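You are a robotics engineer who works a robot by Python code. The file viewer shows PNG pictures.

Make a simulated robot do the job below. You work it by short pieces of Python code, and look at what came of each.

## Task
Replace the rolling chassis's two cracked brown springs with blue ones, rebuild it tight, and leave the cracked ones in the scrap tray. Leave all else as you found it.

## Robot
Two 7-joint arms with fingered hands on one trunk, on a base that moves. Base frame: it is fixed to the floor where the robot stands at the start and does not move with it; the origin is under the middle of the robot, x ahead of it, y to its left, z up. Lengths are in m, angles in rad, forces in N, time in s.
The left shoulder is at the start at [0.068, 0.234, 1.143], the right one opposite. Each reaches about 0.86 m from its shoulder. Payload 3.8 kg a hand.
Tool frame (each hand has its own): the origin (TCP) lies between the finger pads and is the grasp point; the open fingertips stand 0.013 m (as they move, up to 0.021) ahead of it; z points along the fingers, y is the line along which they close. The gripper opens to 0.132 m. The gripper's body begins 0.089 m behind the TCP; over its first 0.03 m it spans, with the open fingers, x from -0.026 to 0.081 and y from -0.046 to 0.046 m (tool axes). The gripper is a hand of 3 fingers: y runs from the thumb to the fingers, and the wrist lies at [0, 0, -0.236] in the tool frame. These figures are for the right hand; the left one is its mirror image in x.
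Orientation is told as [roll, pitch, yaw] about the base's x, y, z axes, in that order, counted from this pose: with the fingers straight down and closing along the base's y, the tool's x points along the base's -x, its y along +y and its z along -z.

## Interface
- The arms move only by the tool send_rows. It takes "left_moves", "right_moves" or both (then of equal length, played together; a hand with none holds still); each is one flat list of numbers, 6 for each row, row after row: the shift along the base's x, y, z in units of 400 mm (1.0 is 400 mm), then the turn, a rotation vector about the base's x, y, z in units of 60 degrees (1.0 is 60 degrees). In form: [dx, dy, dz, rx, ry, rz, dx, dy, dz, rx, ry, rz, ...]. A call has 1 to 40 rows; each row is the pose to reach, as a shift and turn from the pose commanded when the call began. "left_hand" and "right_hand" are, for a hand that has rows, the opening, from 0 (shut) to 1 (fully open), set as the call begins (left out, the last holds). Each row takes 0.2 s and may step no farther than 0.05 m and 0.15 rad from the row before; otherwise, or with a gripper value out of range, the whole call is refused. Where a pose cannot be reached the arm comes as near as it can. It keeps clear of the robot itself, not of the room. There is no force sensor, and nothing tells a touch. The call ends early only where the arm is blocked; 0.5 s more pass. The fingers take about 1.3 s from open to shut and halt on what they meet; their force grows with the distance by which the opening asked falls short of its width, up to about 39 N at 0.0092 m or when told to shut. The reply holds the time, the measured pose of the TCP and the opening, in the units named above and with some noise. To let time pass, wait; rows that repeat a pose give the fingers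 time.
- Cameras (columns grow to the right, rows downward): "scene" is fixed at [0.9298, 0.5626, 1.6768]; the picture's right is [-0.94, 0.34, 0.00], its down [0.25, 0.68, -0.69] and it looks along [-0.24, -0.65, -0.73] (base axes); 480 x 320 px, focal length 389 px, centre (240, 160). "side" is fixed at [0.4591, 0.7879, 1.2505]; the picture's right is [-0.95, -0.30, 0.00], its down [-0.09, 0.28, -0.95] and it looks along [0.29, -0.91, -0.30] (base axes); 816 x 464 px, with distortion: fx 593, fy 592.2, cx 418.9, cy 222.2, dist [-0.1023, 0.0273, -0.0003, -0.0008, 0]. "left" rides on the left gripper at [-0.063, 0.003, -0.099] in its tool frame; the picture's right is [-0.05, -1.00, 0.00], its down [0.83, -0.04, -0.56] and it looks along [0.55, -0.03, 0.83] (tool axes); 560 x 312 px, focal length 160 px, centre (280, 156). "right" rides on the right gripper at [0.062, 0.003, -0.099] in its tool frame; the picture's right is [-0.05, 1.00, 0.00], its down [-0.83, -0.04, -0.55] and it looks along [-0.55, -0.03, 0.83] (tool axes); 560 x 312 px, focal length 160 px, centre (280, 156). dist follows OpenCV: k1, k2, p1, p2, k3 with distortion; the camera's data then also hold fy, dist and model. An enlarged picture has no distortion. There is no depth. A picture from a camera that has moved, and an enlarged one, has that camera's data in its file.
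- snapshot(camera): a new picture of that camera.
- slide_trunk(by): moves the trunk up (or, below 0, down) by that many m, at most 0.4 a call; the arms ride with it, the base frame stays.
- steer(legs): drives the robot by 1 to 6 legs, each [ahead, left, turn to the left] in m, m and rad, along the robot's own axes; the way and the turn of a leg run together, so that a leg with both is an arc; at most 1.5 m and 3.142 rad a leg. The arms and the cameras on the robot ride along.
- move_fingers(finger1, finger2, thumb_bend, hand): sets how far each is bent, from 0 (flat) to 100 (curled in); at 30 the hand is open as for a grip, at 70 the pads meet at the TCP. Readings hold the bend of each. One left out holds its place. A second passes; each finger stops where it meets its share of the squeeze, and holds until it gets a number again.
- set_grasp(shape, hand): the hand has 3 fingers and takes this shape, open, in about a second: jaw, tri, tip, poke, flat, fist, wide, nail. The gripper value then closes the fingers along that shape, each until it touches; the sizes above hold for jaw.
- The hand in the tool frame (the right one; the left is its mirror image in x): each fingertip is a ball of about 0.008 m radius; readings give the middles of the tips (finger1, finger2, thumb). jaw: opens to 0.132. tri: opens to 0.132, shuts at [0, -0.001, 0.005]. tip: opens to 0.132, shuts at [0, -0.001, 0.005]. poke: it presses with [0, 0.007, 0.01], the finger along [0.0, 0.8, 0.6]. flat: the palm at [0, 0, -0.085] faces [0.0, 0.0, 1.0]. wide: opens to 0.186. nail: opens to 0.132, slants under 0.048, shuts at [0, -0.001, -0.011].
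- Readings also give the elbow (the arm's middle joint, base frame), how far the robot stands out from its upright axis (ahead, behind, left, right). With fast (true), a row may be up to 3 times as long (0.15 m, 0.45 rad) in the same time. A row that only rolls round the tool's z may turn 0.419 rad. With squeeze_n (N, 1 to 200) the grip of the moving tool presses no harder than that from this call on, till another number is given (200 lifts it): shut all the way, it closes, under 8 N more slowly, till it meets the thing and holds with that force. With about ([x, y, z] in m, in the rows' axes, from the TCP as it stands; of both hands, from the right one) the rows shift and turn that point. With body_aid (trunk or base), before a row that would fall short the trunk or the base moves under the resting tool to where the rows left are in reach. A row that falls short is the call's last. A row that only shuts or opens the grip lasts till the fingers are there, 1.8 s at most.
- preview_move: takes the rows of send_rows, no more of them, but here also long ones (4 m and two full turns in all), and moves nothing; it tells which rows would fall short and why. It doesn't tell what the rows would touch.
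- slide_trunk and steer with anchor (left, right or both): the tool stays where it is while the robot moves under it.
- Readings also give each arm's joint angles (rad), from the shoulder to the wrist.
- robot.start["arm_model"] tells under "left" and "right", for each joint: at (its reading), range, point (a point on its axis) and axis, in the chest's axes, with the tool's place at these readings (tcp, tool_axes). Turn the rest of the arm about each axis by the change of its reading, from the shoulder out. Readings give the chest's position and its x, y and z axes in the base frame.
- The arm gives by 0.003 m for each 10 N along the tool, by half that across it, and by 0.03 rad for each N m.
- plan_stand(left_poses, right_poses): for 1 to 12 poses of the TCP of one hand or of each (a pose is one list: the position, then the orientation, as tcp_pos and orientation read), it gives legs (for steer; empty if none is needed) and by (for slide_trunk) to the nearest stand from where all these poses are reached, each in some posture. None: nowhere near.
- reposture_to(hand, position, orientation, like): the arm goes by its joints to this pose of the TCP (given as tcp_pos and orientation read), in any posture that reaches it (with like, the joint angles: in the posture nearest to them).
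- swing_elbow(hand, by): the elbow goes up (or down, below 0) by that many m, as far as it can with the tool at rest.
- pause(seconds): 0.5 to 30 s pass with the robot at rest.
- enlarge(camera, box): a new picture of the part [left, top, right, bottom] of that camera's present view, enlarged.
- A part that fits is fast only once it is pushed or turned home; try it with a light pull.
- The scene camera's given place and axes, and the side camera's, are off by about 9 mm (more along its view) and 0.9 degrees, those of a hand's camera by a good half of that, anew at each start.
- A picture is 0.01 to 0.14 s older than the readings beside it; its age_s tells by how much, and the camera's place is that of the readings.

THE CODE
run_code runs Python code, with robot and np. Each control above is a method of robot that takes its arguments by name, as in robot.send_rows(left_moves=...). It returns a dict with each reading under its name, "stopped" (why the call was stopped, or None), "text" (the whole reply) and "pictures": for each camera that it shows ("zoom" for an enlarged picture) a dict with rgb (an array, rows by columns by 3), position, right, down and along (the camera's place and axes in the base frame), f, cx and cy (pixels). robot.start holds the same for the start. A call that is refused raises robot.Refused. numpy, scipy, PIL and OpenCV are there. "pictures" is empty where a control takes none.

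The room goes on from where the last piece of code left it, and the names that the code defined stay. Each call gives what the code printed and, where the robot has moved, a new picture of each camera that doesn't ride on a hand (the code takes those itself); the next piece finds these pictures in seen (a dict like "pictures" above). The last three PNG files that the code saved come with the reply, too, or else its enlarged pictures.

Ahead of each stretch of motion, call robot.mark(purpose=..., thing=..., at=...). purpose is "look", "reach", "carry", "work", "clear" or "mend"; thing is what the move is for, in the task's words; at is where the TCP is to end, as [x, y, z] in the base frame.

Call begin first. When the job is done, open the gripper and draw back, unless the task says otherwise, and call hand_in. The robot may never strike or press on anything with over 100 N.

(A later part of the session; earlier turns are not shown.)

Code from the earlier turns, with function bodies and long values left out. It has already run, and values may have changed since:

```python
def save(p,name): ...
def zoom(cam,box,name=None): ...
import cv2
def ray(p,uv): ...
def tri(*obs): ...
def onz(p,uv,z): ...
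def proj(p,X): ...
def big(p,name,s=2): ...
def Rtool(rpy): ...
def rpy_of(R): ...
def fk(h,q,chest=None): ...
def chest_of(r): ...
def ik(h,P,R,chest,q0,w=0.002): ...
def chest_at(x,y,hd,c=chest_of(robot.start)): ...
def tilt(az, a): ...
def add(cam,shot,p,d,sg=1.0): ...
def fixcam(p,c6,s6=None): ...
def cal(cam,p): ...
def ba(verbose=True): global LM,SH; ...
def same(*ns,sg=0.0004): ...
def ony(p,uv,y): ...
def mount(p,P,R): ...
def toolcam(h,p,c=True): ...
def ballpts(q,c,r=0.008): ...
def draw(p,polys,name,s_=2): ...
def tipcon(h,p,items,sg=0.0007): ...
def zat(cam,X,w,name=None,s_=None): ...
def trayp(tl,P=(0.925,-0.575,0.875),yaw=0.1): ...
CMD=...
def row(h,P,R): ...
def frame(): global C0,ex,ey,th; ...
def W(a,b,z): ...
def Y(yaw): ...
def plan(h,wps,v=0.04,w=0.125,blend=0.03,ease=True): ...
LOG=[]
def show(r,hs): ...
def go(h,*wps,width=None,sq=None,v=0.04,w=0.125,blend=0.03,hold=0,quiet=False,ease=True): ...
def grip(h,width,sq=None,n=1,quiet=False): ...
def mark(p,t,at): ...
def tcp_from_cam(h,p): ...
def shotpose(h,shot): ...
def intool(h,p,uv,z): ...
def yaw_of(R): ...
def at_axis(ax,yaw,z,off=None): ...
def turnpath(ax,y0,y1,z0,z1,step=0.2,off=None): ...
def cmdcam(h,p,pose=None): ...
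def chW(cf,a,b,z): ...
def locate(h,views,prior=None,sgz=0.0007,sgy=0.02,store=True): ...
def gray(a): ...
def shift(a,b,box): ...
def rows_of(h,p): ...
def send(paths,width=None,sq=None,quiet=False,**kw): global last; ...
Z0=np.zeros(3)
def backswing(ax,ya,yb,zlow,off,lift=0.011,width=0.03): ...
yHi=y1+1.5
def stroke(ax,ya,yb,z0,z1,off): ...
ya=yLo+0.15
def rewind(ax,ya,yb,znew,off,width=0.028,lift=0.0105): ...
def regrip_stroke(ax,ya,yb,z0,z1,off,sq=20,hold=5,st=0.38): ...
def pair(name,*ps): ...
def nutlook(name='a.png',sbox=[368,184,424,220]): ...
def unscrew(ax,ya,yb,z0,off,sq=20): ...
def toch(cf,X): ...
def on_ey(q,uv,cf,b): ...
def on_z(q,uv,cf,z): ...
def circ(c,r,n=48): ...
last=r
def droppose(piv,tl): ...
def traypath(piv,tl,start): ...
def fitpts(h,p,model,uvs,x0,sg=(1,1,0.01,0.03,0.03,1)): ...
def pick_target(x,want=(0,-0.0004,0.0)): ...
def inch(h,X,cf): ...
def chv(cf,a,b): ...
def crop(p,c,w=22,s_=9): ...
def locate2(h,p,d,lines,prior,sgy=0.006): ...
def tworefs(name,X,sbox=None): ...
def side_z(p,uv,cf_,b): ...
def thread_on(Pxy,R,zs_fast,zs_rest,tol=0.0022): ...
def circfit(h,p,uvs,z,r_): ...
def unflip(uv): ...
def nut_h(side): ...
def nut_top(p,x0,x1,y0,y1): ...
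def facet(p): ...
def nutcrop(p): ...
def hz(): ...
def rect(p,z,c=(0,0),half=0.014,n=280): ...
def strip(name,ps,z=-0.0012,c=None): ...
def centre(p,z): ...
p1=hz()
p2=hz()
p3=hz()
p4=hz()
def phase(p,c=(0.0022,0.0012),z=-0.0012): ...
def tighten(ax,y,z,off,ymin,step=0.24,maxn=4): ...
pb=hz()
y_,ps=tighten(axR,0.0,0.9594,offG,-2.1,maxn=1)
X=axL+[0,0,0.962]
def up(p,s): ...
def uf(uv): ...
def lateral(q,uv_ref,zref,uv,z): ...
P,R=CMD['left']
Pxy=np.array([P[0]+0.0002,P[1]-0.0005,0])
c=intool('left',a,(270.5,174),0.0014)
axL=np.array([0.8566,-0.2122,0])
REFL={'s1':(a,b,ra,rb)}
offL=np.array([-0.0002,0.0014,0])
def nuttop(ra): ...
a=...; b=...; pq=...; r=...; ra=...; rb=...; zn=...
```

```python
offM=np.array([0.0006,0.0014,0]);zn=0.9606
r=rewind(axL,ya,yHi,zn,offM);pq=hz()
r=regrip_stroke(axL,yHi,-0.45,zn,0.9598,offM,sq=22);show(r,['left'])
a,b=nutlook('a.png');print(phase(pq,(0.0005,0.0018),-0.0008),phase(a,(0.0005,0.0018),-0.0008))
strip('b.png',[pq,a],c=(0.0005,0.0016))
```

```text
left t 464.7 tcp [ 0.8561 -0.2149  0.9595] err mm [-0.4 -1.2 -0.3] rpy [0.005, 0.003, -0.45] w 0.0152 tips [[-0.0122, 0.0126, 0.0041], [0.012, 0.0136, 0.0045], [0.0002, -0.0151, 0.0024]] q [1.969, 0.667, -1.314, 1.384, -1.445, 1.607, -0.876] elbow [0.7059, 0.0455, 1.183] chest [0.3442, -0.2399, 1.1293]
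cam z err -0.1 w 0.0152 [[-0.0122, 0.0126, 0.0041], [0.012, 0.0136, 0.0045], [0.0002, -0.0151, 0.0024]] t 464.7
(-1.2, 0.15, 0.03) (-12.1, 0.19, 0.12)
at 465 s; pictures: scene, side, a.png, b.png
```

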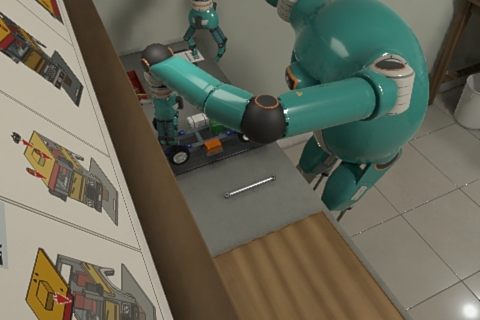

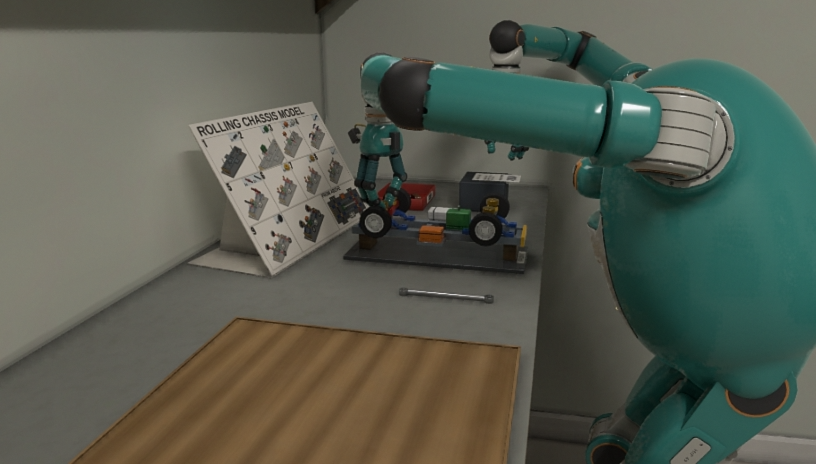

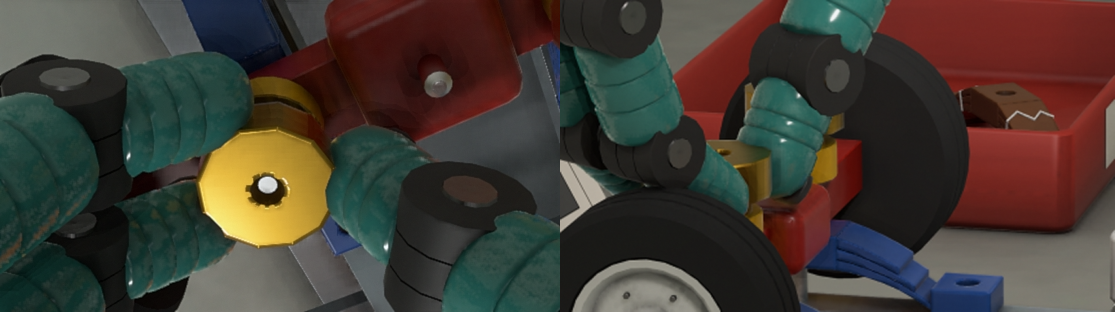

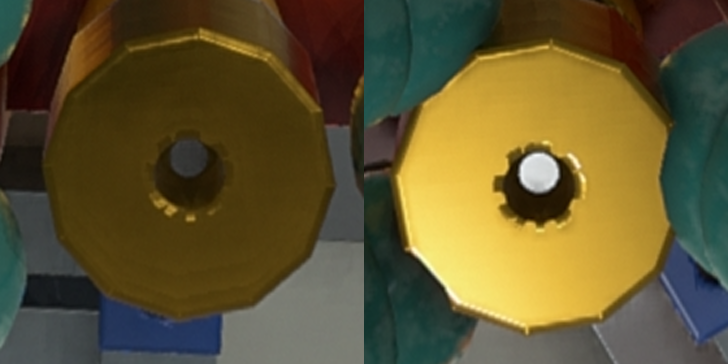

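```python
def phase(p,c=(0.0012,0.0016),z=-0.0012):
    n=560;half=0.016;im=rect(p,z,c,half,n).astype(np.float32);im=cv2.GaussianBlur(im,(0,0),1.5)
    sc=(np.minimum(im[...,0],im[...,1])-im[...,2])/(im.max(2)+12);th_=np.radians(np.arange(-42,50,1.0));rs=np.arange(0.0065,0.0152,0.00002);out=[]
    for t in th_:
        u=((n-1)/2+rs*np.sin(t)/half*(n-1)/2).astype(np.float32);v=((n-1)/2+rs*np.cos(t)/half*(n-1)/2).astype(np.float32)
        g=cv2.remap(sc,u[None],v[None],cv2.INTER_LINEAR)[0];k=np.nonzero(g>0.27)[0];out.append(rs[k[-1]] if len(k) else 0.011)
    out=np.array(out);A=np.c_[np.ones_like(th_),np.cos(th_),np.sin(th_),np.cos(12*th_),np.sin(12*th_)];w=np.ones_like(out)
    for _ in range(6):
        x=np.linalg.lstsq(A*w[:,None],out*w,rcond=None)[0];e=out-A@x;w=1/np.sqrt(1+(e/0.00008)**2)
    return round(float(np.degrees(np.arctan2(x[4],x[3]))/12),1),round(float(np.hypot(x[3],x[4])*1000),2),round(float(np.median(abs(e))*1000),2)
print([phase(p) for p in (pq,a,p1,p2,p3,p4,pb,ps[0])])
y_,ps=tighten(axL,-0.45,0.9596,offM,-2.2,step=0.26,maxn=3)
strip('b.png',([a]+ps)[-3:],c=(0.0008,0.0016));a,b=nutlook('a.png')
```

```text
[(-1.3, 0.14, 0.05), (-6.7, 0.17, 0.04), (-2.1, 0.17, 0.03), (1.0, 0.15, 0.03), (0.9, 0.13, 0.04), (1.3, 0.15, 0.04), (13.6, 0.12, 0.06), (-6.2, 0.04, 0.08)]
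yaw -0.71 lag -0.007 slip deg 0.0 (-6.8, 0.17, 0.03) [[0.0126, 0.0041], [0.0136, 0.0045], [-0.0151, 0.0024]] [-0.9 -1.2  0.7]
yaw -0.97 lag 0.005 slip deg -4.0 (-10.8, 0.13, 0.06) [[0.0126, 0.0041], [0.0155, 0.0052], [-0.0151, 0.0024]] [-1.  -1.2  0.6]
yaw -1.23 lag 0.006 slip deg 6.2 (-4.6, 0.16, 0.06) [[0.0126, 0.0041], [0.0142, 0.0051], [-0.0151, 0.0024]] [ 0.3 -0.5  0.9]
cam z err -1.3 w 0.0153 [[-0.0122, 0.0126, 0.0041], [0.012, 0.0142, 0.0051], [0.0002, -0.0151, 0.0024]] t 467.8
at 468 s; pictures: scene, side, b.png, a.png
```

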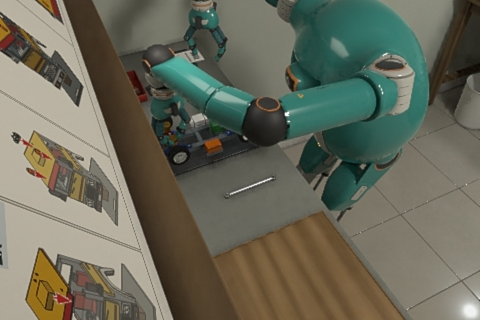

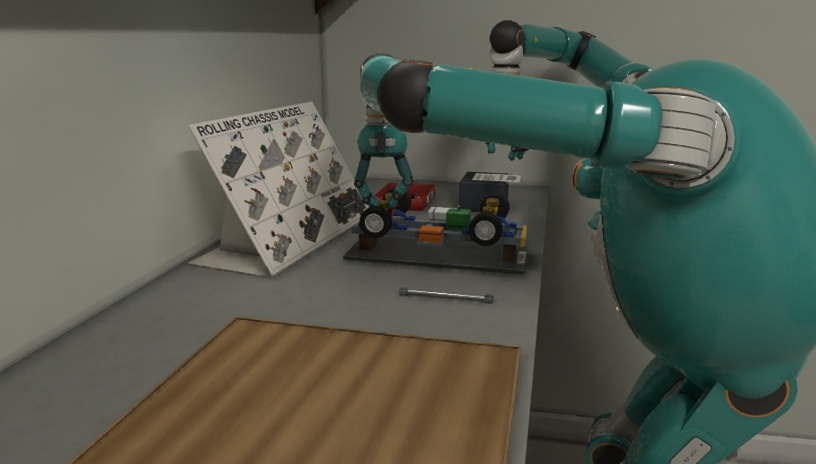

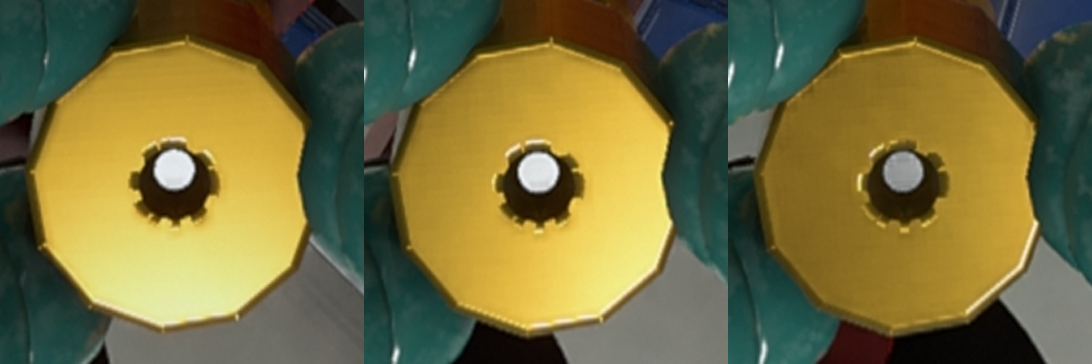

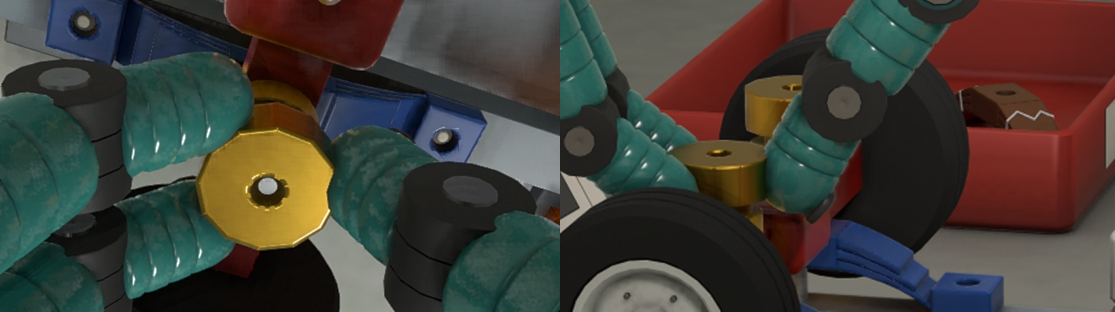

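```python
def tighten(ax,y,z,off,ymin,step=0.24,maxn=4,sq=None):
    p=hz();ph=phase(p)[0];ps=[p]
    for i in range(maxn):
        if y-step<ymin: print('end of travel');break
        rows=[at_axis(ax,y-u*step,z,off) for u in (0.22,0.5,0.78,1)]
        if i==0 and sq: r=send({'left':[at_axis(ax,y,z,off)]+rows},width=0.0,sq=sq,quiet=True)
        else: r=send({'left':rows},quiet=True)
        y-=step
        p=hz();ps.append(p);q=phase(p);d=(q[0]-ph+8)%30-8;ph=q[0];t=np.array(r['left_fingertips'])
        lag=(r['left_orientation'][2]-y+np.pi)%(2*np.pi)-np.pi
        print('yaw',round(y,2),'lag',round(lag,3),'slip deg',round(d,1),q,t[:,1:].tolist(),((np.array(r['left_tcp_pos'])-CMD['left'][0])*1000).round(1))
        if d>8 or min(t[0,1],t[1,1])<0.009 or lag>0.024: print('stopped following');break
    return y,ps
y_,ps=tighten(axL,y_,0.9592,offM,-2.42,step=0.24,maxn=2,sq=200)
strip('b.png',ps[-3:],c=(0.0012,0.0016));a,b=nutlook('a.png')
```

```text
yaw -1.47 lag 0.001 slip deg -3.9 (-8.5, 0.15, 0.05) [[0.0113, 0.0051], [0.0137, 0.004], [-0.0137, 0.003]] [ 0.  -0.7  0.9]
yaw -1.71 lag 0.003 slip deg -1.0 (-9.5, 0.15, 0.04) [[0.0113, 0.0051], [0.0137, 0.004], [-0.0137, 0.003]] [-1.  -1.5 -0.8]
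cam z err -0.6 w 0.0153 [[-0.0119, 0.0113, 0.0051], [0.0118, 0.0137, 0.004], [-0.0006, -0.0137, 0.003]] t 470.1
at 470 s; pictures: scene, side, b.png, a.png
```

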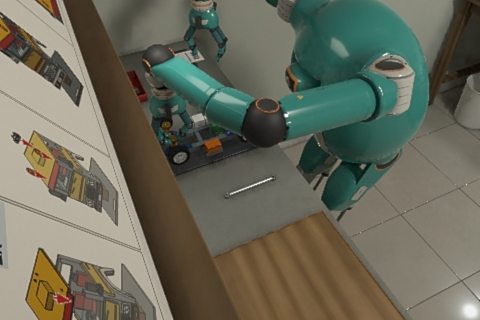

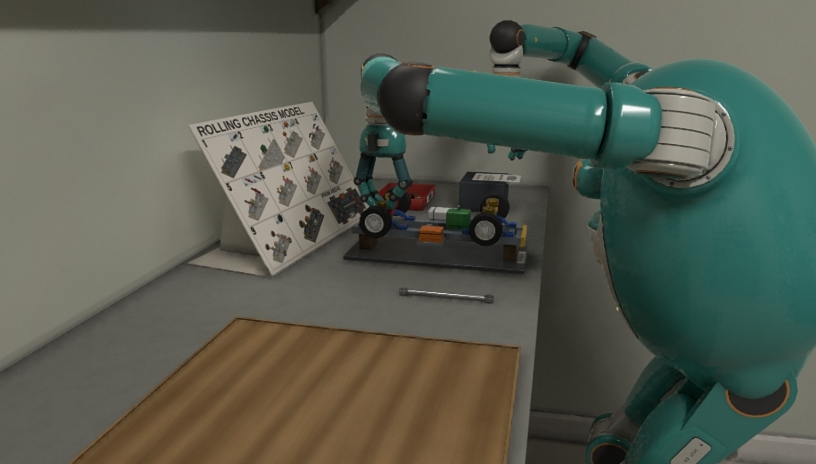

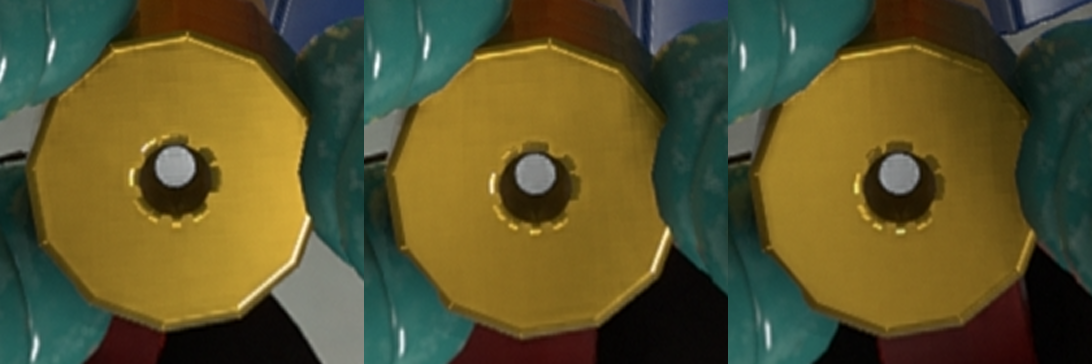

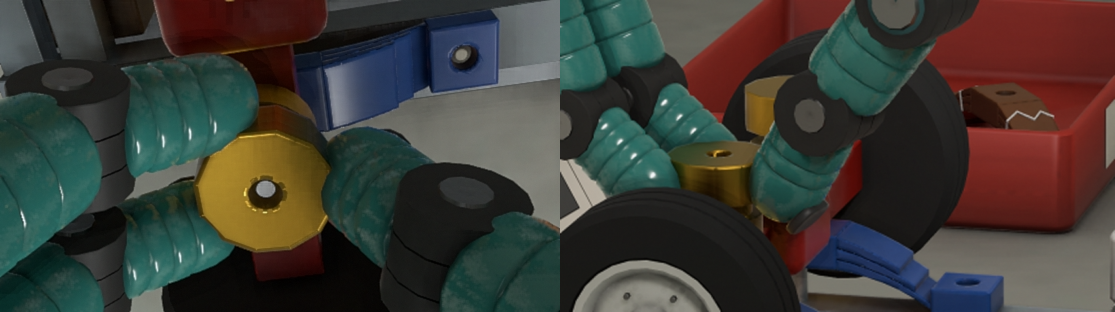

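```python
print(last["left joints allow a turn about the tool's z of"])
y_,ps=tighten(axL,y_,0.9592,offM,-2.44,step=0.235,maxn=3)
strip('b.png',ps[-3:],c=(0.0012,0.0016));a,b=nutlook('a.png');ra,rb=tworefs('c.png',X)
```

```text
[0.873, -5.236]
yaw -1.94 lag 0.003 slip deg -2.9 (-12.3, 0.16, 0.05) [[0.0132, 0.0036], [0.0137, 0.004], [-0.0137, 0.003]] [-1.1 -0.1 -0.5]
yaw -2.18 lag -0.001 slip deg 6.3 (-6.0, 0.22, 0.07) [[0.0126, 0.0037], [0.0137, 0.004], [-0.0137, 0.003]] [-1.  -0.2 -1.7]
yaw -2.41 lag 0.008 slip deg -1.9 (-7.9, 0.16, 0.03) [[0.0126, 0.0051], [0.0137, 0.004], [-0.0137, 0.003]] [-1.2 -0.5  0.6]
cam z err -2.3 w 0.0153 [[-0.0118, 0.0126, 0.0051], [0.0118, 0.0137, 0.004], [-0.0006, -0.0137, 0.003]] t 473.4
at 473 s; pictures: scene, side, b.png, a.png, c.png
```

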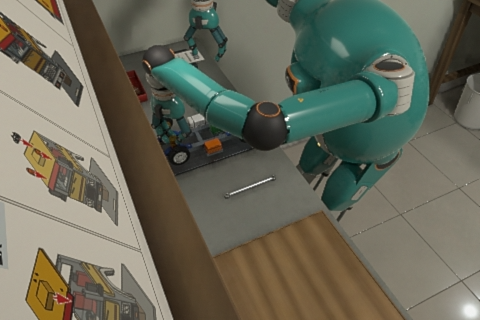

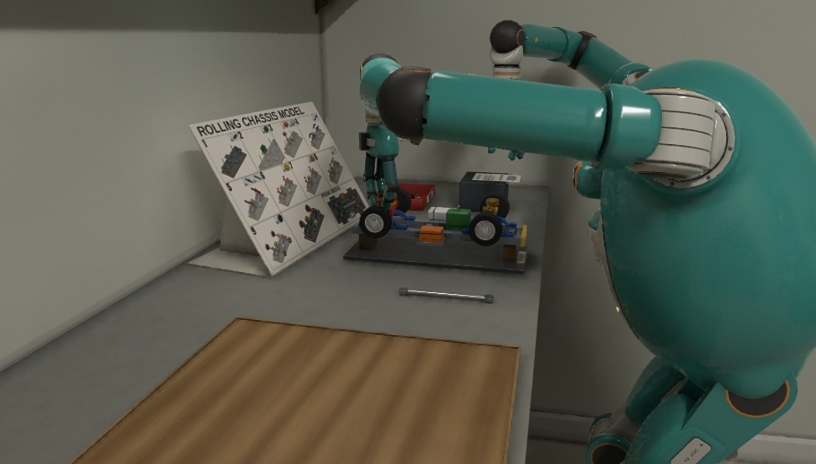

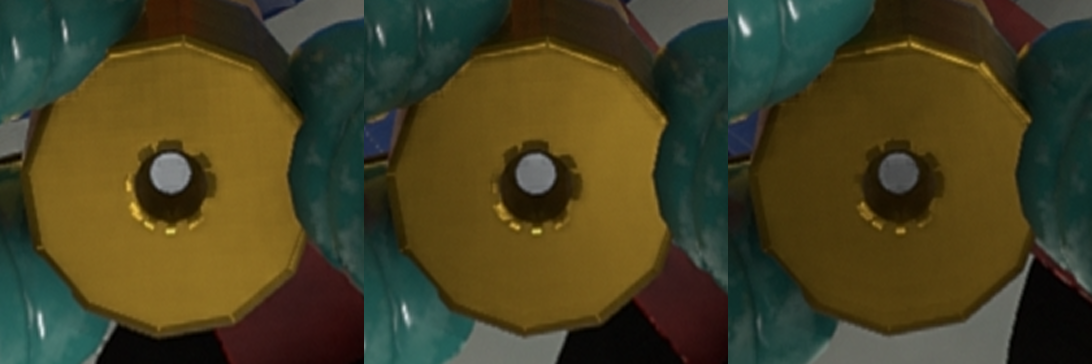

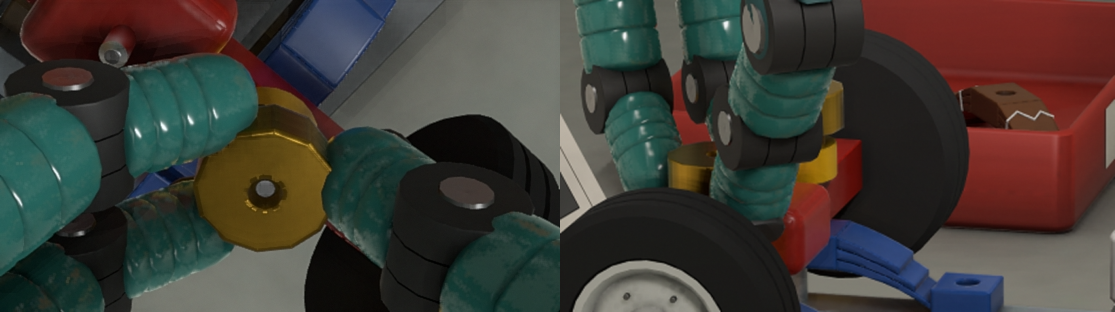

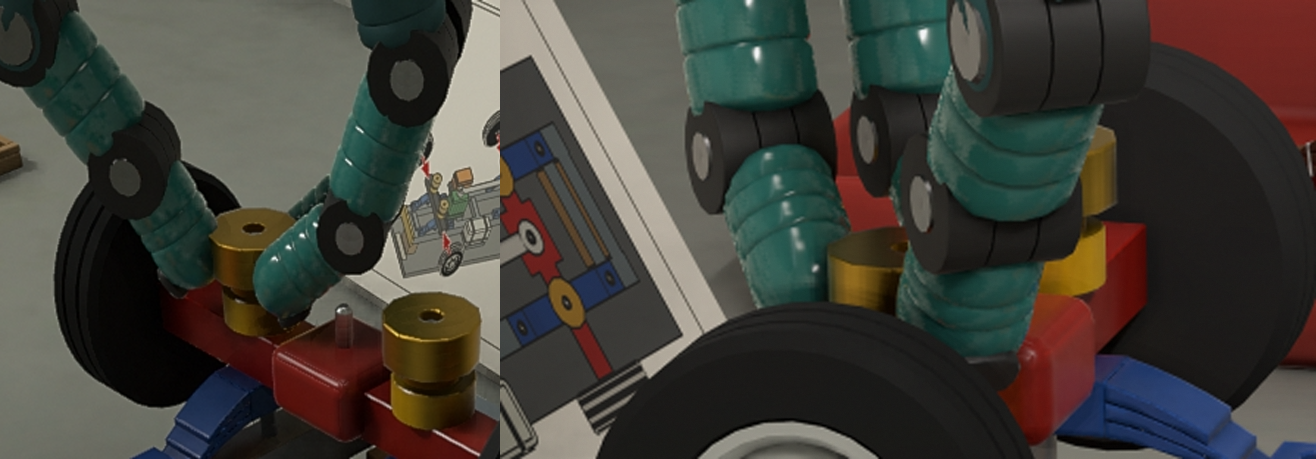

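```python
y0=y_;zn=0.9596;zh=0.9715
p=[at_axis(axL,y0,0.9594,offM)]*2+[at_axis(axL,y0+0.08,0.9625,offM),at_axis(axL,y0+0.2,zh,Z0)]
r=send({'left':p},width=0.022,quiet=True);print(r['left_fingertips'])
p=turnpath(axL,y0+0.2,1.75,zh,zh,0.41,Z0)+[at_axis(axL,1.75,zn+0.004,offM),at_axis(axL,1.75,zn,offM)]
r=send({'left':p},width=0.027);pq=hz()
print(intool('left',pq,(272,182),-0.0012))
a,b=nutlook('a.png')
```

```text
[[-0.0118, 0.016, 0.0031], [0.0122, 0.0174, 0.0041], [0.0004, -0.0163, 0.0023]]
left t 478.1 tcp [ 0.8585 -0.2125  0.9581] err mm [ 0.6 -1.1 -1.5] rpy [0.0, 0.0, 1.752] w 0.0271 tips [[-0.0118, 0.021, 0.0048], [0.0122, 0.0216, 0.0051], [0.0, -0.0217, 0.0036]] q [2.061, 0.698, -1.461, 1.391, -1.337, 1.508, 1.304] elbow [0.7031, 0.0445, 1.2079] chest [0.345, -0.2397, 1.1271]
[-0.0007  0.0014 -0.0012]
cam z err -2.2 w 0.0271 [[-0.0118, 0.021, 0.0048], [0.0122, 0.0216, 0.0051], [0.0, -0.0217, 0.0036]] t 478.1
at 478 s; pictures: scene, side, a.png
```

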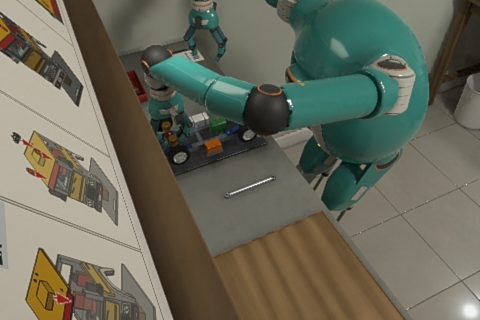

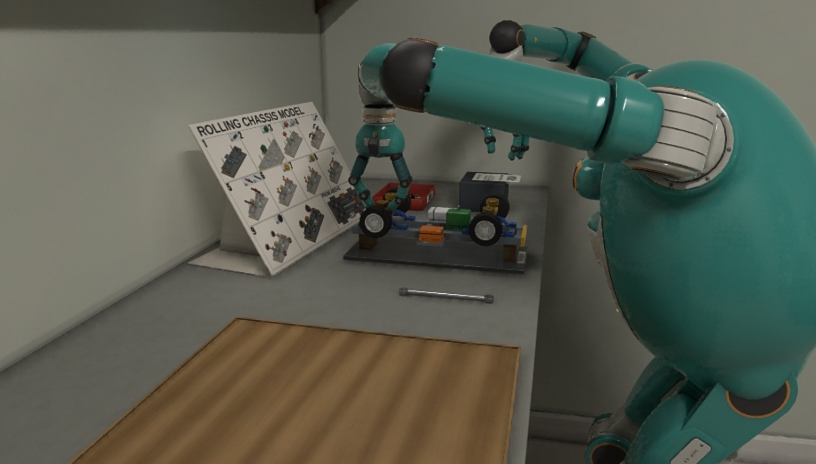

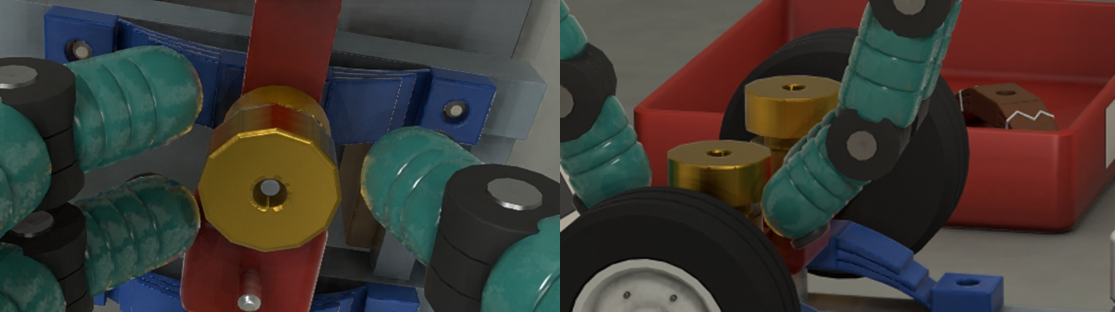

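```python
r=send({'left':[at_axis(axL,1.75,0.9595,offM)]*2},width=0.0,sq=200)
y_,ps=tighten(axL,1.75,0.9593,offM,-2.3,step=0.24,maxn=3)
strip('b.png',ps[-3:],c=(0.0012,0.0016));a,b=nutlook('a.png')
```

```text
left t 479.4 tcp [ 0.8591 -0.21    0.9588] err mm [ 1.2  1.4 -0.7] rpy [-0.002, 0.0, 1.754] w 0.0137 tips [[-0.0121, 0.0123, 0.005], [0.0112, 0.0152, 0.0049], [-0.0005, -0.0146, 0.0036]] q [2.061, 0.702, -1.461, 1.395, -1.339, 1.506, 1.306] elbow [0.7058, 0.0438, 1.2065] chest [0.3454, -0.2395, 1.1271]
yaw 1.51 lag 0.005 slip deg -1.1 (-5.2, 0.13, 0.06) [[0.0119, 0.0045], [0.0152, 0.0049], [-0.0145, 0.0038]] [ 1.   0.3 -0.7]
yaw 1.27 lag 0.009 slip deg 0.2 (-5.0, 0.15, 0.05) [[0.0119, 0.0045], [0.0152, 0.0049], [-0.0145, 0.0038]] [ 1.2  0.4 -1. ]
yaw 1.03 lag 0.012 slip deg 1.7 (-3.3, 0.16, 0.05) [[0.0119, 0.0045], [0.0152, 0.0049], [-0.0145, 0.0038]] [ 2.5  0.7 -1.9]
cam z err -2.4 w 0.0136 [[-0.0119, 0.0119, 0.0045], [0.0112, 0.0152, 0.0049], [0.0004, -0.0145, 0.0038]] t 482.6
at 483 s; pictures: scene, side, b.png, a.png
```

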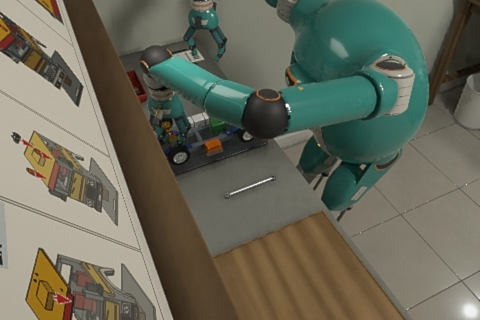

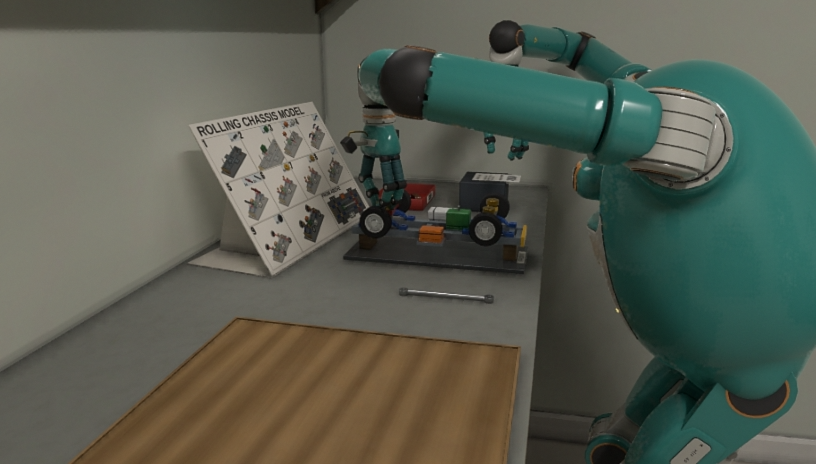

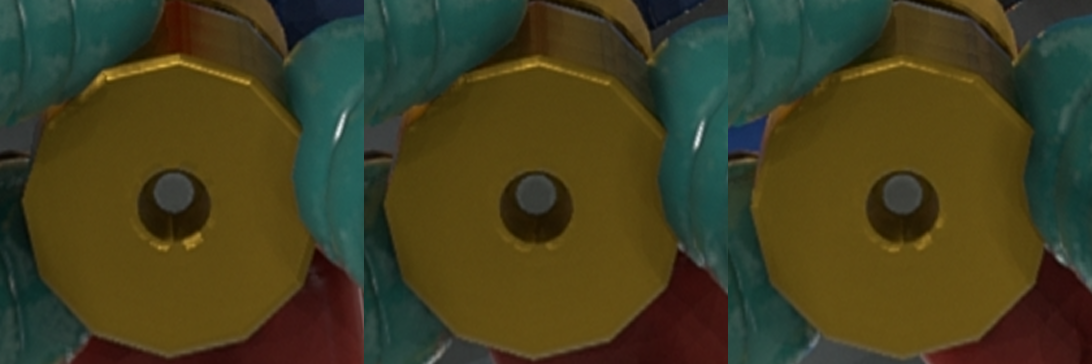

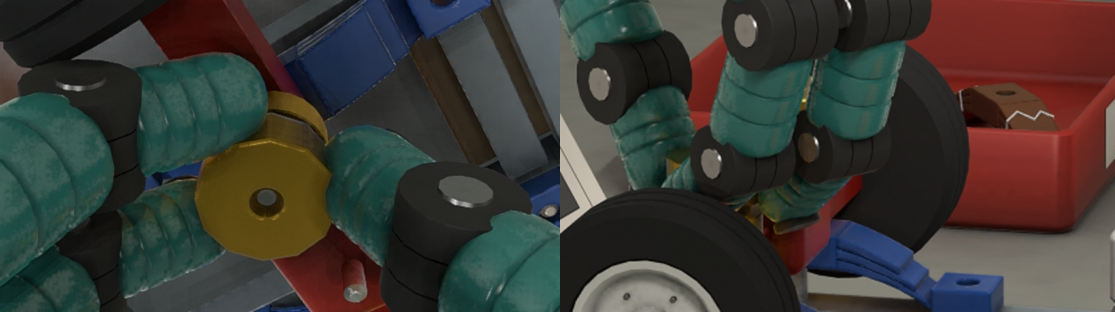

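```python
y_,ps=tighten(axL,y_,0.9599,offM,-2.3,step=0.22,maxn=3)
strip('b.png',ps[-3:],c=(0.0016,0.0016));a,b=nutlook('a.png');ra,rb=tworefs('c.png',X)
```

```text
yaw 0.81 lag 0.0 slip deg -4.3 (-7.3, 0.11, 0.06) [[-0.0058, -0.0038], [0.0179, 0.0053], [-0.0121, 0.0027]] [ 3.  -2.2 -1.9]
stopped following
cam z err -1.1 w 0.0117 [[-0.0116, -0.0058, -0.0038], [0.0117, 0.0179, 0.0053], [0.0001, -0.0121, 0.0027]] t 483.9
at 484 s; pictures: scene, side, b.png, a.png, c.png
```

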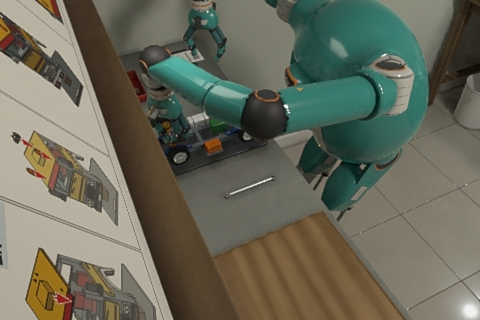

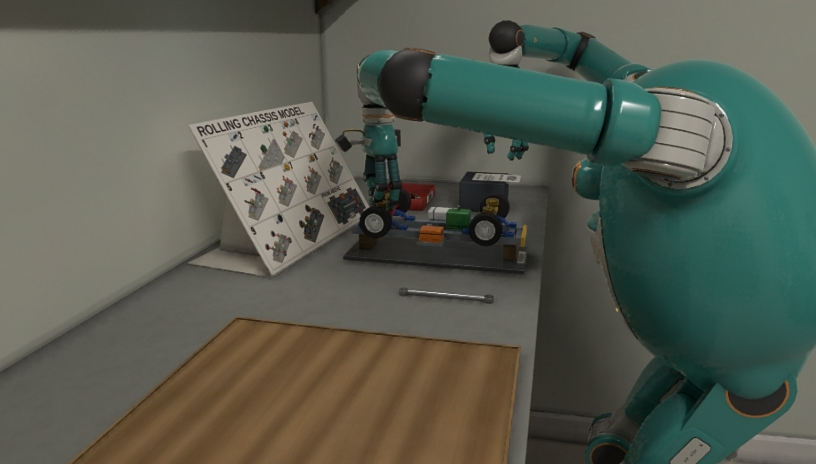

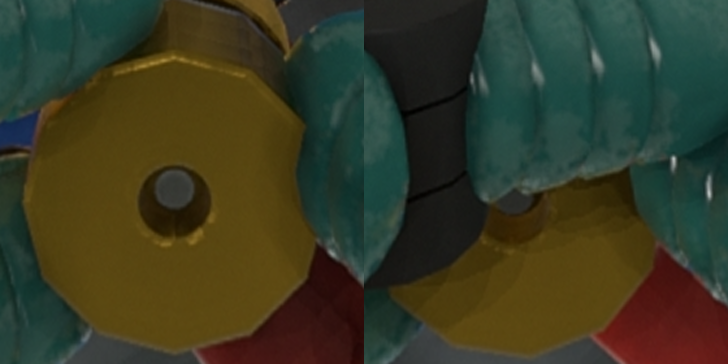

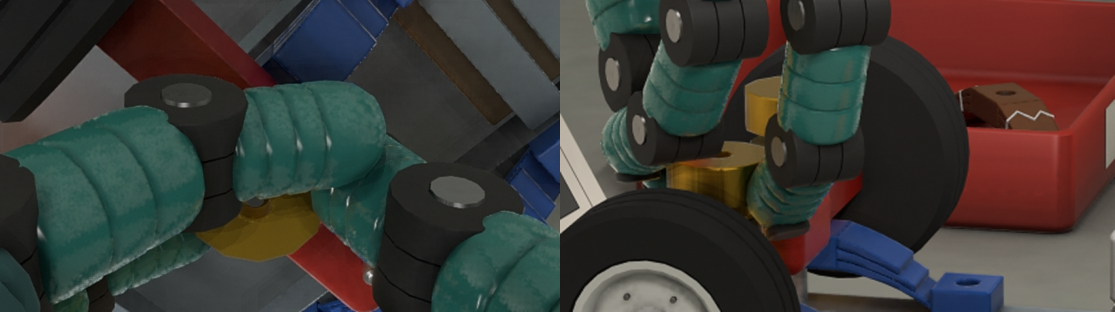

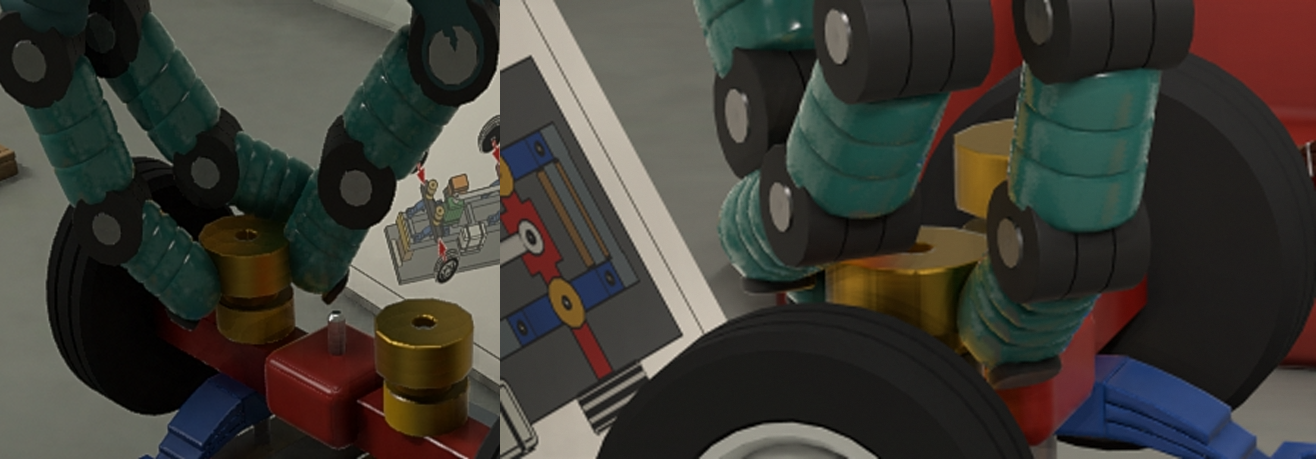

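```python
offC=np.array([-0.0002,0.0014,0])
mark('mend','left rear thumb nut',at_axis(axL,1.5,0.9595,offC)[0])
p=[at_axis(axL,y_,0.9599,offC)]*4+turnpath(axL,y_,1.5,0.9599,0.9597,0.3,offC)
r=send({'left':p},width=0.025);pq=hz()
a,b=nutlook('a.png');strip('b.png',[pq],c=(0.0,0.0016));print(phase(pq,(0,0.0016)))
```

```text
left t 486.7 tcp [ 0.8594 -0.2135  0.9597] err mm [ 1.4 -1.   0. ] rpy [-0.002, -0.001, 1.503] w 0.0244 tips [[-0.012, 0.0212, 0.005], [0.0115, 0.0201, 0.0054], [-0.0006, -0.0218, 0.0043]] q [2.051, 0.693, -1.445, 1.388, -1.349, 1.517, 1.056] elbow [0.7036, 0.0418, 1.206] chest [0.3453, -0.2401, 1.1282]
cam z err -0.7 w 0.0244 [[-0.012, 0.0212, 0.005], [0.0115, 0.0201, 0.0054], [-0.0006, -0.0218, 0.0043]] t 486.7
(-14.3, 0.08, 0.06)
at 487 s; pictures: scene, side, a.png, b.png
```

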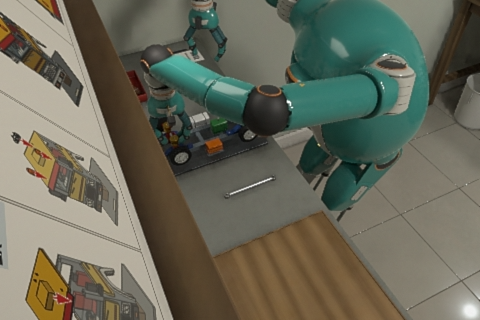

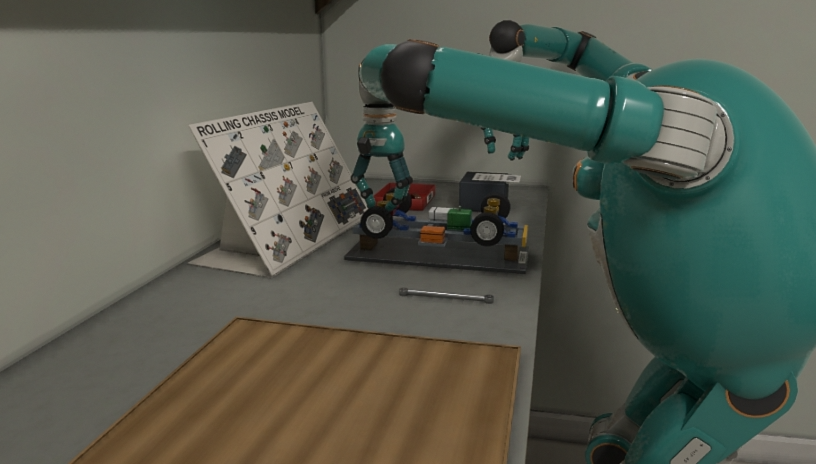

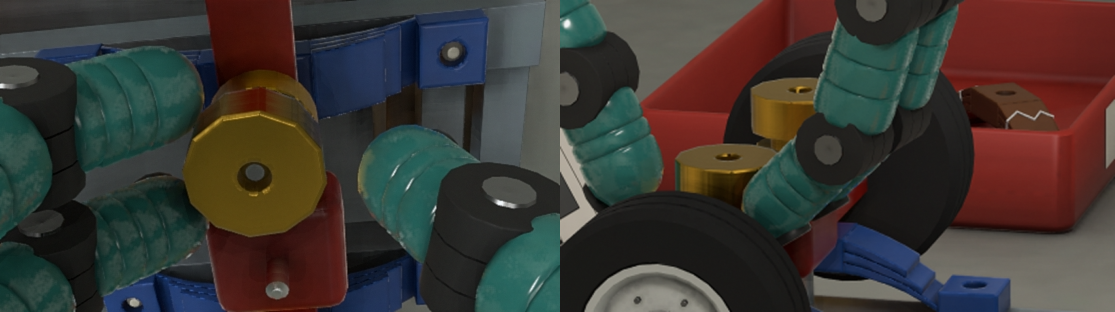

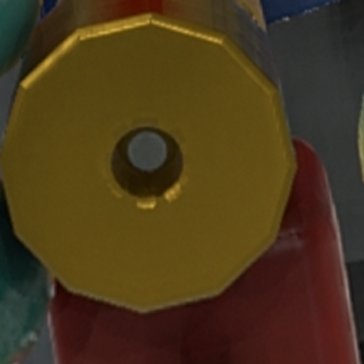

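```python
c=intool('left',pq,(254.3,179),-0.0012);P,R=CMD['left'];print(c,P+R@c)
Pm,Rm=tcp_from_cam('left',pq);print(Pm+Rm@c, np.array(r['left_tcp_pos'])+R@c)
print('side shift',shift(REFL['s4'][1]['rgb'],b['rgb'],(420,330,680,459)))
```

```text
[-0.0011  0.0043 -0.0012] [ 0.8538 -0.2111  0.9609]
[ 0.8527 -0.2116  0.9602] [ 0.8552 -0.2121  0.9609]
side shift [8.8816 2.9324]
at 487 s; pictures: none, as the robot has not moved
```

```python
axL=np.array([0.8544,-0.2112,0]);offC=np.array([0.0003,0.0014,0])
mark('work','left rear thumb nut',at_axis(axL,0.6,0.9594,offC)[0])
r=send({'left':[at_axis(axL,1.5,0.9594,offC)]*3},width=0.0,sq=200)
p=hz();strip('c.png',[p],c=(0.0012,0.0016));t=np.array(r['left_fingertips'])
if abs(t[0,1]-t[1,1])<0.0042:
    y_,ps=tighten(axL,1.5,0.9592,offC,-2.3,step=0.22,maxn=2)
    strip('b.png',ps[-3:],c=(0.0012,0.0016));a,b=nutlook('a.png')
```

```text
left t 487.8 tcp [ 0.8577 -0.2103  0.9577] err mm [ 1.9  0.7 -1.7] rpy [0.0, -0.001, 1.501] w 0.0149 tips [[-0.0122, 0.014, 0.0045], [0.0117, 0.015, 0.0041], [0.0005, -0.0138, 0.0029]] q [2.047, 0.7, -1.445, 1.398, -1.351, 1.515, 1.058] elbow [0.7025, 0.0445, 1.2034] chest [0.3457, -0.2401, 1.1282]
yaw 1.28 lag 0.01 slip deg 12.1 (3.5, 0.15, 0.04) [[0.015, 0.0034], [0.013, 0.0042], [-0.0129, 0.0026]] [ 0.2 -1.3 -0.6]
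stopped following
cam z err -1.5 w 0.0143 [[-0.0119, 0.015, 0.0034], [0.0128, 0.013, 0.0042], [-0.0001, -0.0129, 0.0026]] t 489.1
at 489 s; pictures: scene, side, c.png, b.png, a.png
```

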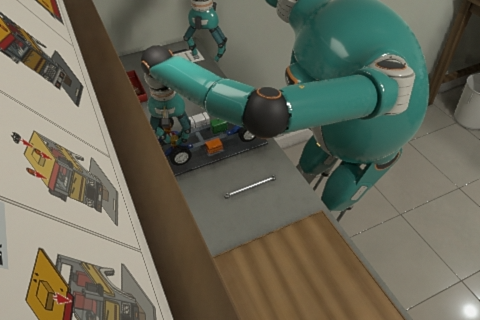

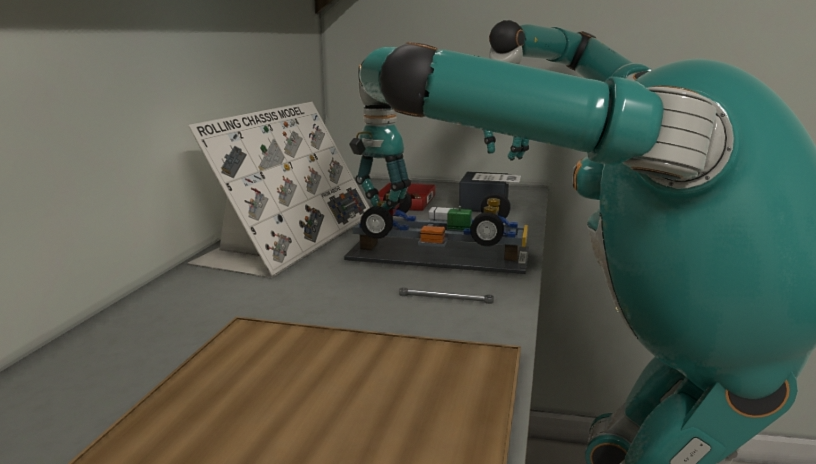

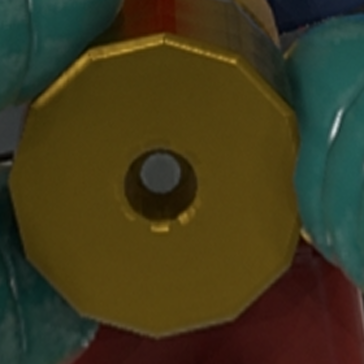

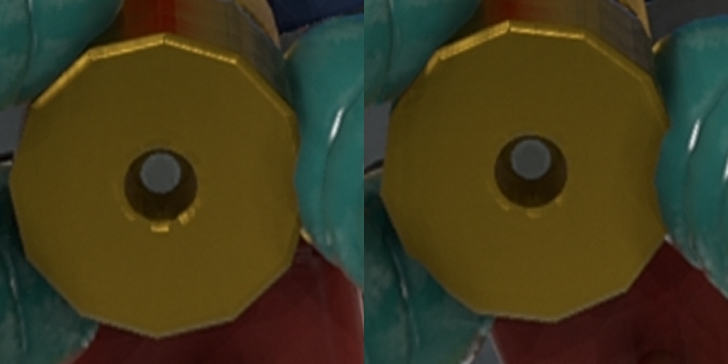

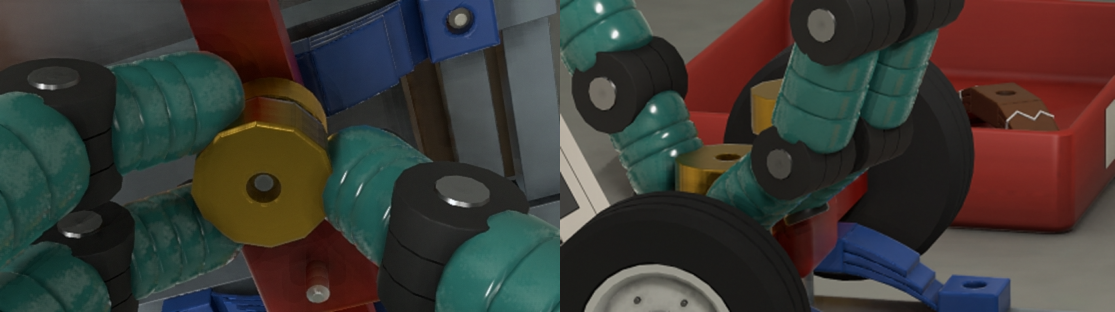

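```python
for c,r in LOG:
    if 'left' in c and 'left_tcp_pos' in r:
        P,R=c['left']
        if P[0]>0.85 and 0.957<P[2]<0.968 and r['time']<230 and r['left_gripper_width']<0.02:
            y=yaw_of(R);lag=(r['left_orientation'][2]-y+np.pi)%(2*np.pi)-np.pi;t=np.array(r['left_fingertips'])
            print(r['time'],P.round(4),'yaw',round(y,3),'lag',round(lag,3),t[:,1].tolist(),t[:,2].tolist(),((np.array(r['left_tcp_pos'])-P)*1000).round(1))
```

```text
25.3 [ 0.8574 -0.2107  0.9627] yaw 1.657 lag 0.0 [0.0105, 0.0132, -0.017] [0.0057, 0.006, 0.0028] [-1.2 -0.1 -1.4]
26.1 [ 0.8574 -0.2107  0.9667] yaw 1.657 lag 0.004 [0.0105, 0.0148, -0.0148] [0.0057, 0.0054, 0.0033] [ 0.5  0.1 -4.9]
28.3 [ 0.857  -0.2108  0.9637] yaw 2.437 lag -0.007 [-0.0017, 0.0175, -0.0124] [0.0009, 0.0064, 0.0019] [-1.3  2.5  0.8]
31.6 [ 0.8575 -0.212   0.9615] yaw 2.437 lag -0.006 [0.0118, 0.0154, -0.0139] [0.0028, 0.0054, 0.0031] [-0.4  0.6 -0.2]
32.9 [ 0.8572 -0.2116  0.9615] yaw 2.697 lag -0.003 [0.0137, 0.0138, -0.0139] [0.0033, 0.005, 0.0031] [ 0.1  0.  -0.1]
33.5 [ 0.8572 -0.2116  0.9665] yaw 2.697 lag -0.003 [0.0137, 0.0138, -0.0139] [0.0033, 0.005, 0.0031] [ 1.7  1.1 -5.2]
40.4 [ 0.8579 -0.2134  0.9603] yaw 1.507 lag 0.009 [0.0159, 0.0114, -0.0139] [0.0047, 0.0033, 0.0036] [ 0.3 -2.4  0.6]
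42.1 [ 0.8583 -0.2129  0.9583] yaw 1.767 lag -0.008 [0.0149, 0.0114, -0.0128] [0.0053, 0.0033, 0.0029] [ 1.7 -2.   2.2]
45.1 [ 0.8579 -0.2096  0.9608] yaw -3.016 lag 0.004 [0.0161, 0.0103, -0.0128] [0.005, 0.0039, 0.0029] [ 1.2 -0.6 -1. ]
52.6 [ 0.8553 -0.2104  0.9612] yaw -2.133 lag 0.001 [0.0159, 0.0139, -0.0166] [0.0054, 0.0053, 0.0037] [-0.   0.4 -1.2]
56.4 [ 0.8566 -0.2101  0.9642] yaw -3.016 lag 0.002 [0.0156, 0.0116, -0.0148] [0.0053, 0.0051, 0.0037] [ 1.3 -0.7 -2.7]
66.0 [ 0.8566 -0.2101  0.9649] yaw -3.016 lag 0.006 [0.0161, 0.0132, -0.0142] [0.0054, 0.0049, 0.0039] [ 1.3 -0.2 -1.6]
66.5 [ 0.8566 -0.2101  0.9674] yaw -3.016 lag 0.006 [0.0161, 0.0132, -0.0142] [0.0054, 0.0049, 0.0039] [ 1.2 -0.1 -3.6]
76.6 [ 0.8566 -0.2101  0.967 ] yaw -3.016 lag 0.005 [0.0163, 0.012, -0.0152] [0.0051, 0.0053, 0.0028] [ 1.9 -0.3 -4.7]
86.3 [ 0.8566 -0.2101  0.9677] yaw -3.016 lag 0.007 [0.0157, 0.0115, -0.0147] [0.0048, 0.0039, 0.003] [ 2.2  0.1 -4.3]
108.7 [ 0.865  -0.2738  0.9597] yaw 1.507 lag -0.004 [0.0168, 0.0132, -0.0124] [0.0054, 0.0043, 0.0035] [ 0.8  0.5 -2.4]
110.4 [ 0.8654 -0.2733  0.9577] yaw 1.767 lag -0.006 [0.0164, 0.0132, -0.0124] [0.0051, 0.0043, 0.0035] [-0.8  0.5  0.4]
112.6 [ 0.863  -0.2693  0.9602] yaw -3.016 lag 0.004 [0.017, 0.0124, -0.0124] [0.0056, 0.0042, 0.0035] [ 1.1  1.  -1.1]
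122.5 [ 0.8625 -0.2708  0.9622] yaw -3.016 lag 0.005 [0.0155, 0.0127, -0.0152] [0.0049, 0.0049, 0.0038] [-0.6  0.7 -0.5]
133.2 [ 0.8625 -0.2708  0.9628] yaw -3.016 lag 0.004 [0.0144, 0.0103, -0.0163] [0.0044, 0.0044, 0.0026] [ 0.4  0.  -1.2]
143.5 [ 0.8625 -0.2708  0.9634] yaw -3.016 lag 0.005 [0.0132, 0.0103, -0.0156] [0.0057, 0.0049, 0.0037] [ 1.1 -0.3 -0.4]
153.9 [ 0.8625 -0.2708  0.964 ] yaw -3.016 lag 0.005 [0.0137, 0.014, -0.015] [0.0051, 0.0052, 0.0037] [-1.3  0.2 -1.2]
164.5 [ 0.8625 -0.2708  0.9676] yaw -3.016 lag -0.001 [0.0154, 0.0114, -0.0148] [0.0053, 0.0047, 0.0036] [-0.1  0.5  0.3]
at 489 s; pictures: none, as the robot has not moved
```

```python
offC=np.array([0.0016,0.0010,0])
mark('work','left rear thumb nut',at_axis(axL,1.0,0.958,offC)[0])
p=[at_axis(axL,y_,0.9596,offC)]+turnpath(axL,y_,1.78,0.9598,0.9600,0.26,offC)
r=send({'left':p},width=0.022);pq=hz()
strip('b.png',[pq],c=(0.0012,0.0016));save(pq,'a.png')
```

```text
left t 490.3 tcp [ 0.855  -0.2094  0.9596] err mm [-0.   0.  -0.4] rpy [-0.001, 0.001, 1.781] w 0.0218 tips [[-0.0116, 0.0184, 0.0052], [0.0122, 0.0171, 0.0044], [0.0003, -0.0173, 0.0027]] q [2.054, 0.707, -1.452, 1.408, -1.344, 1.51, 1.34] elbow [0.7006, 0.0475, 1.2067] chest [0.3453, -0.2402, 1.1283]
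at 490 s; pictures: scene, side, b.png, a.png
```

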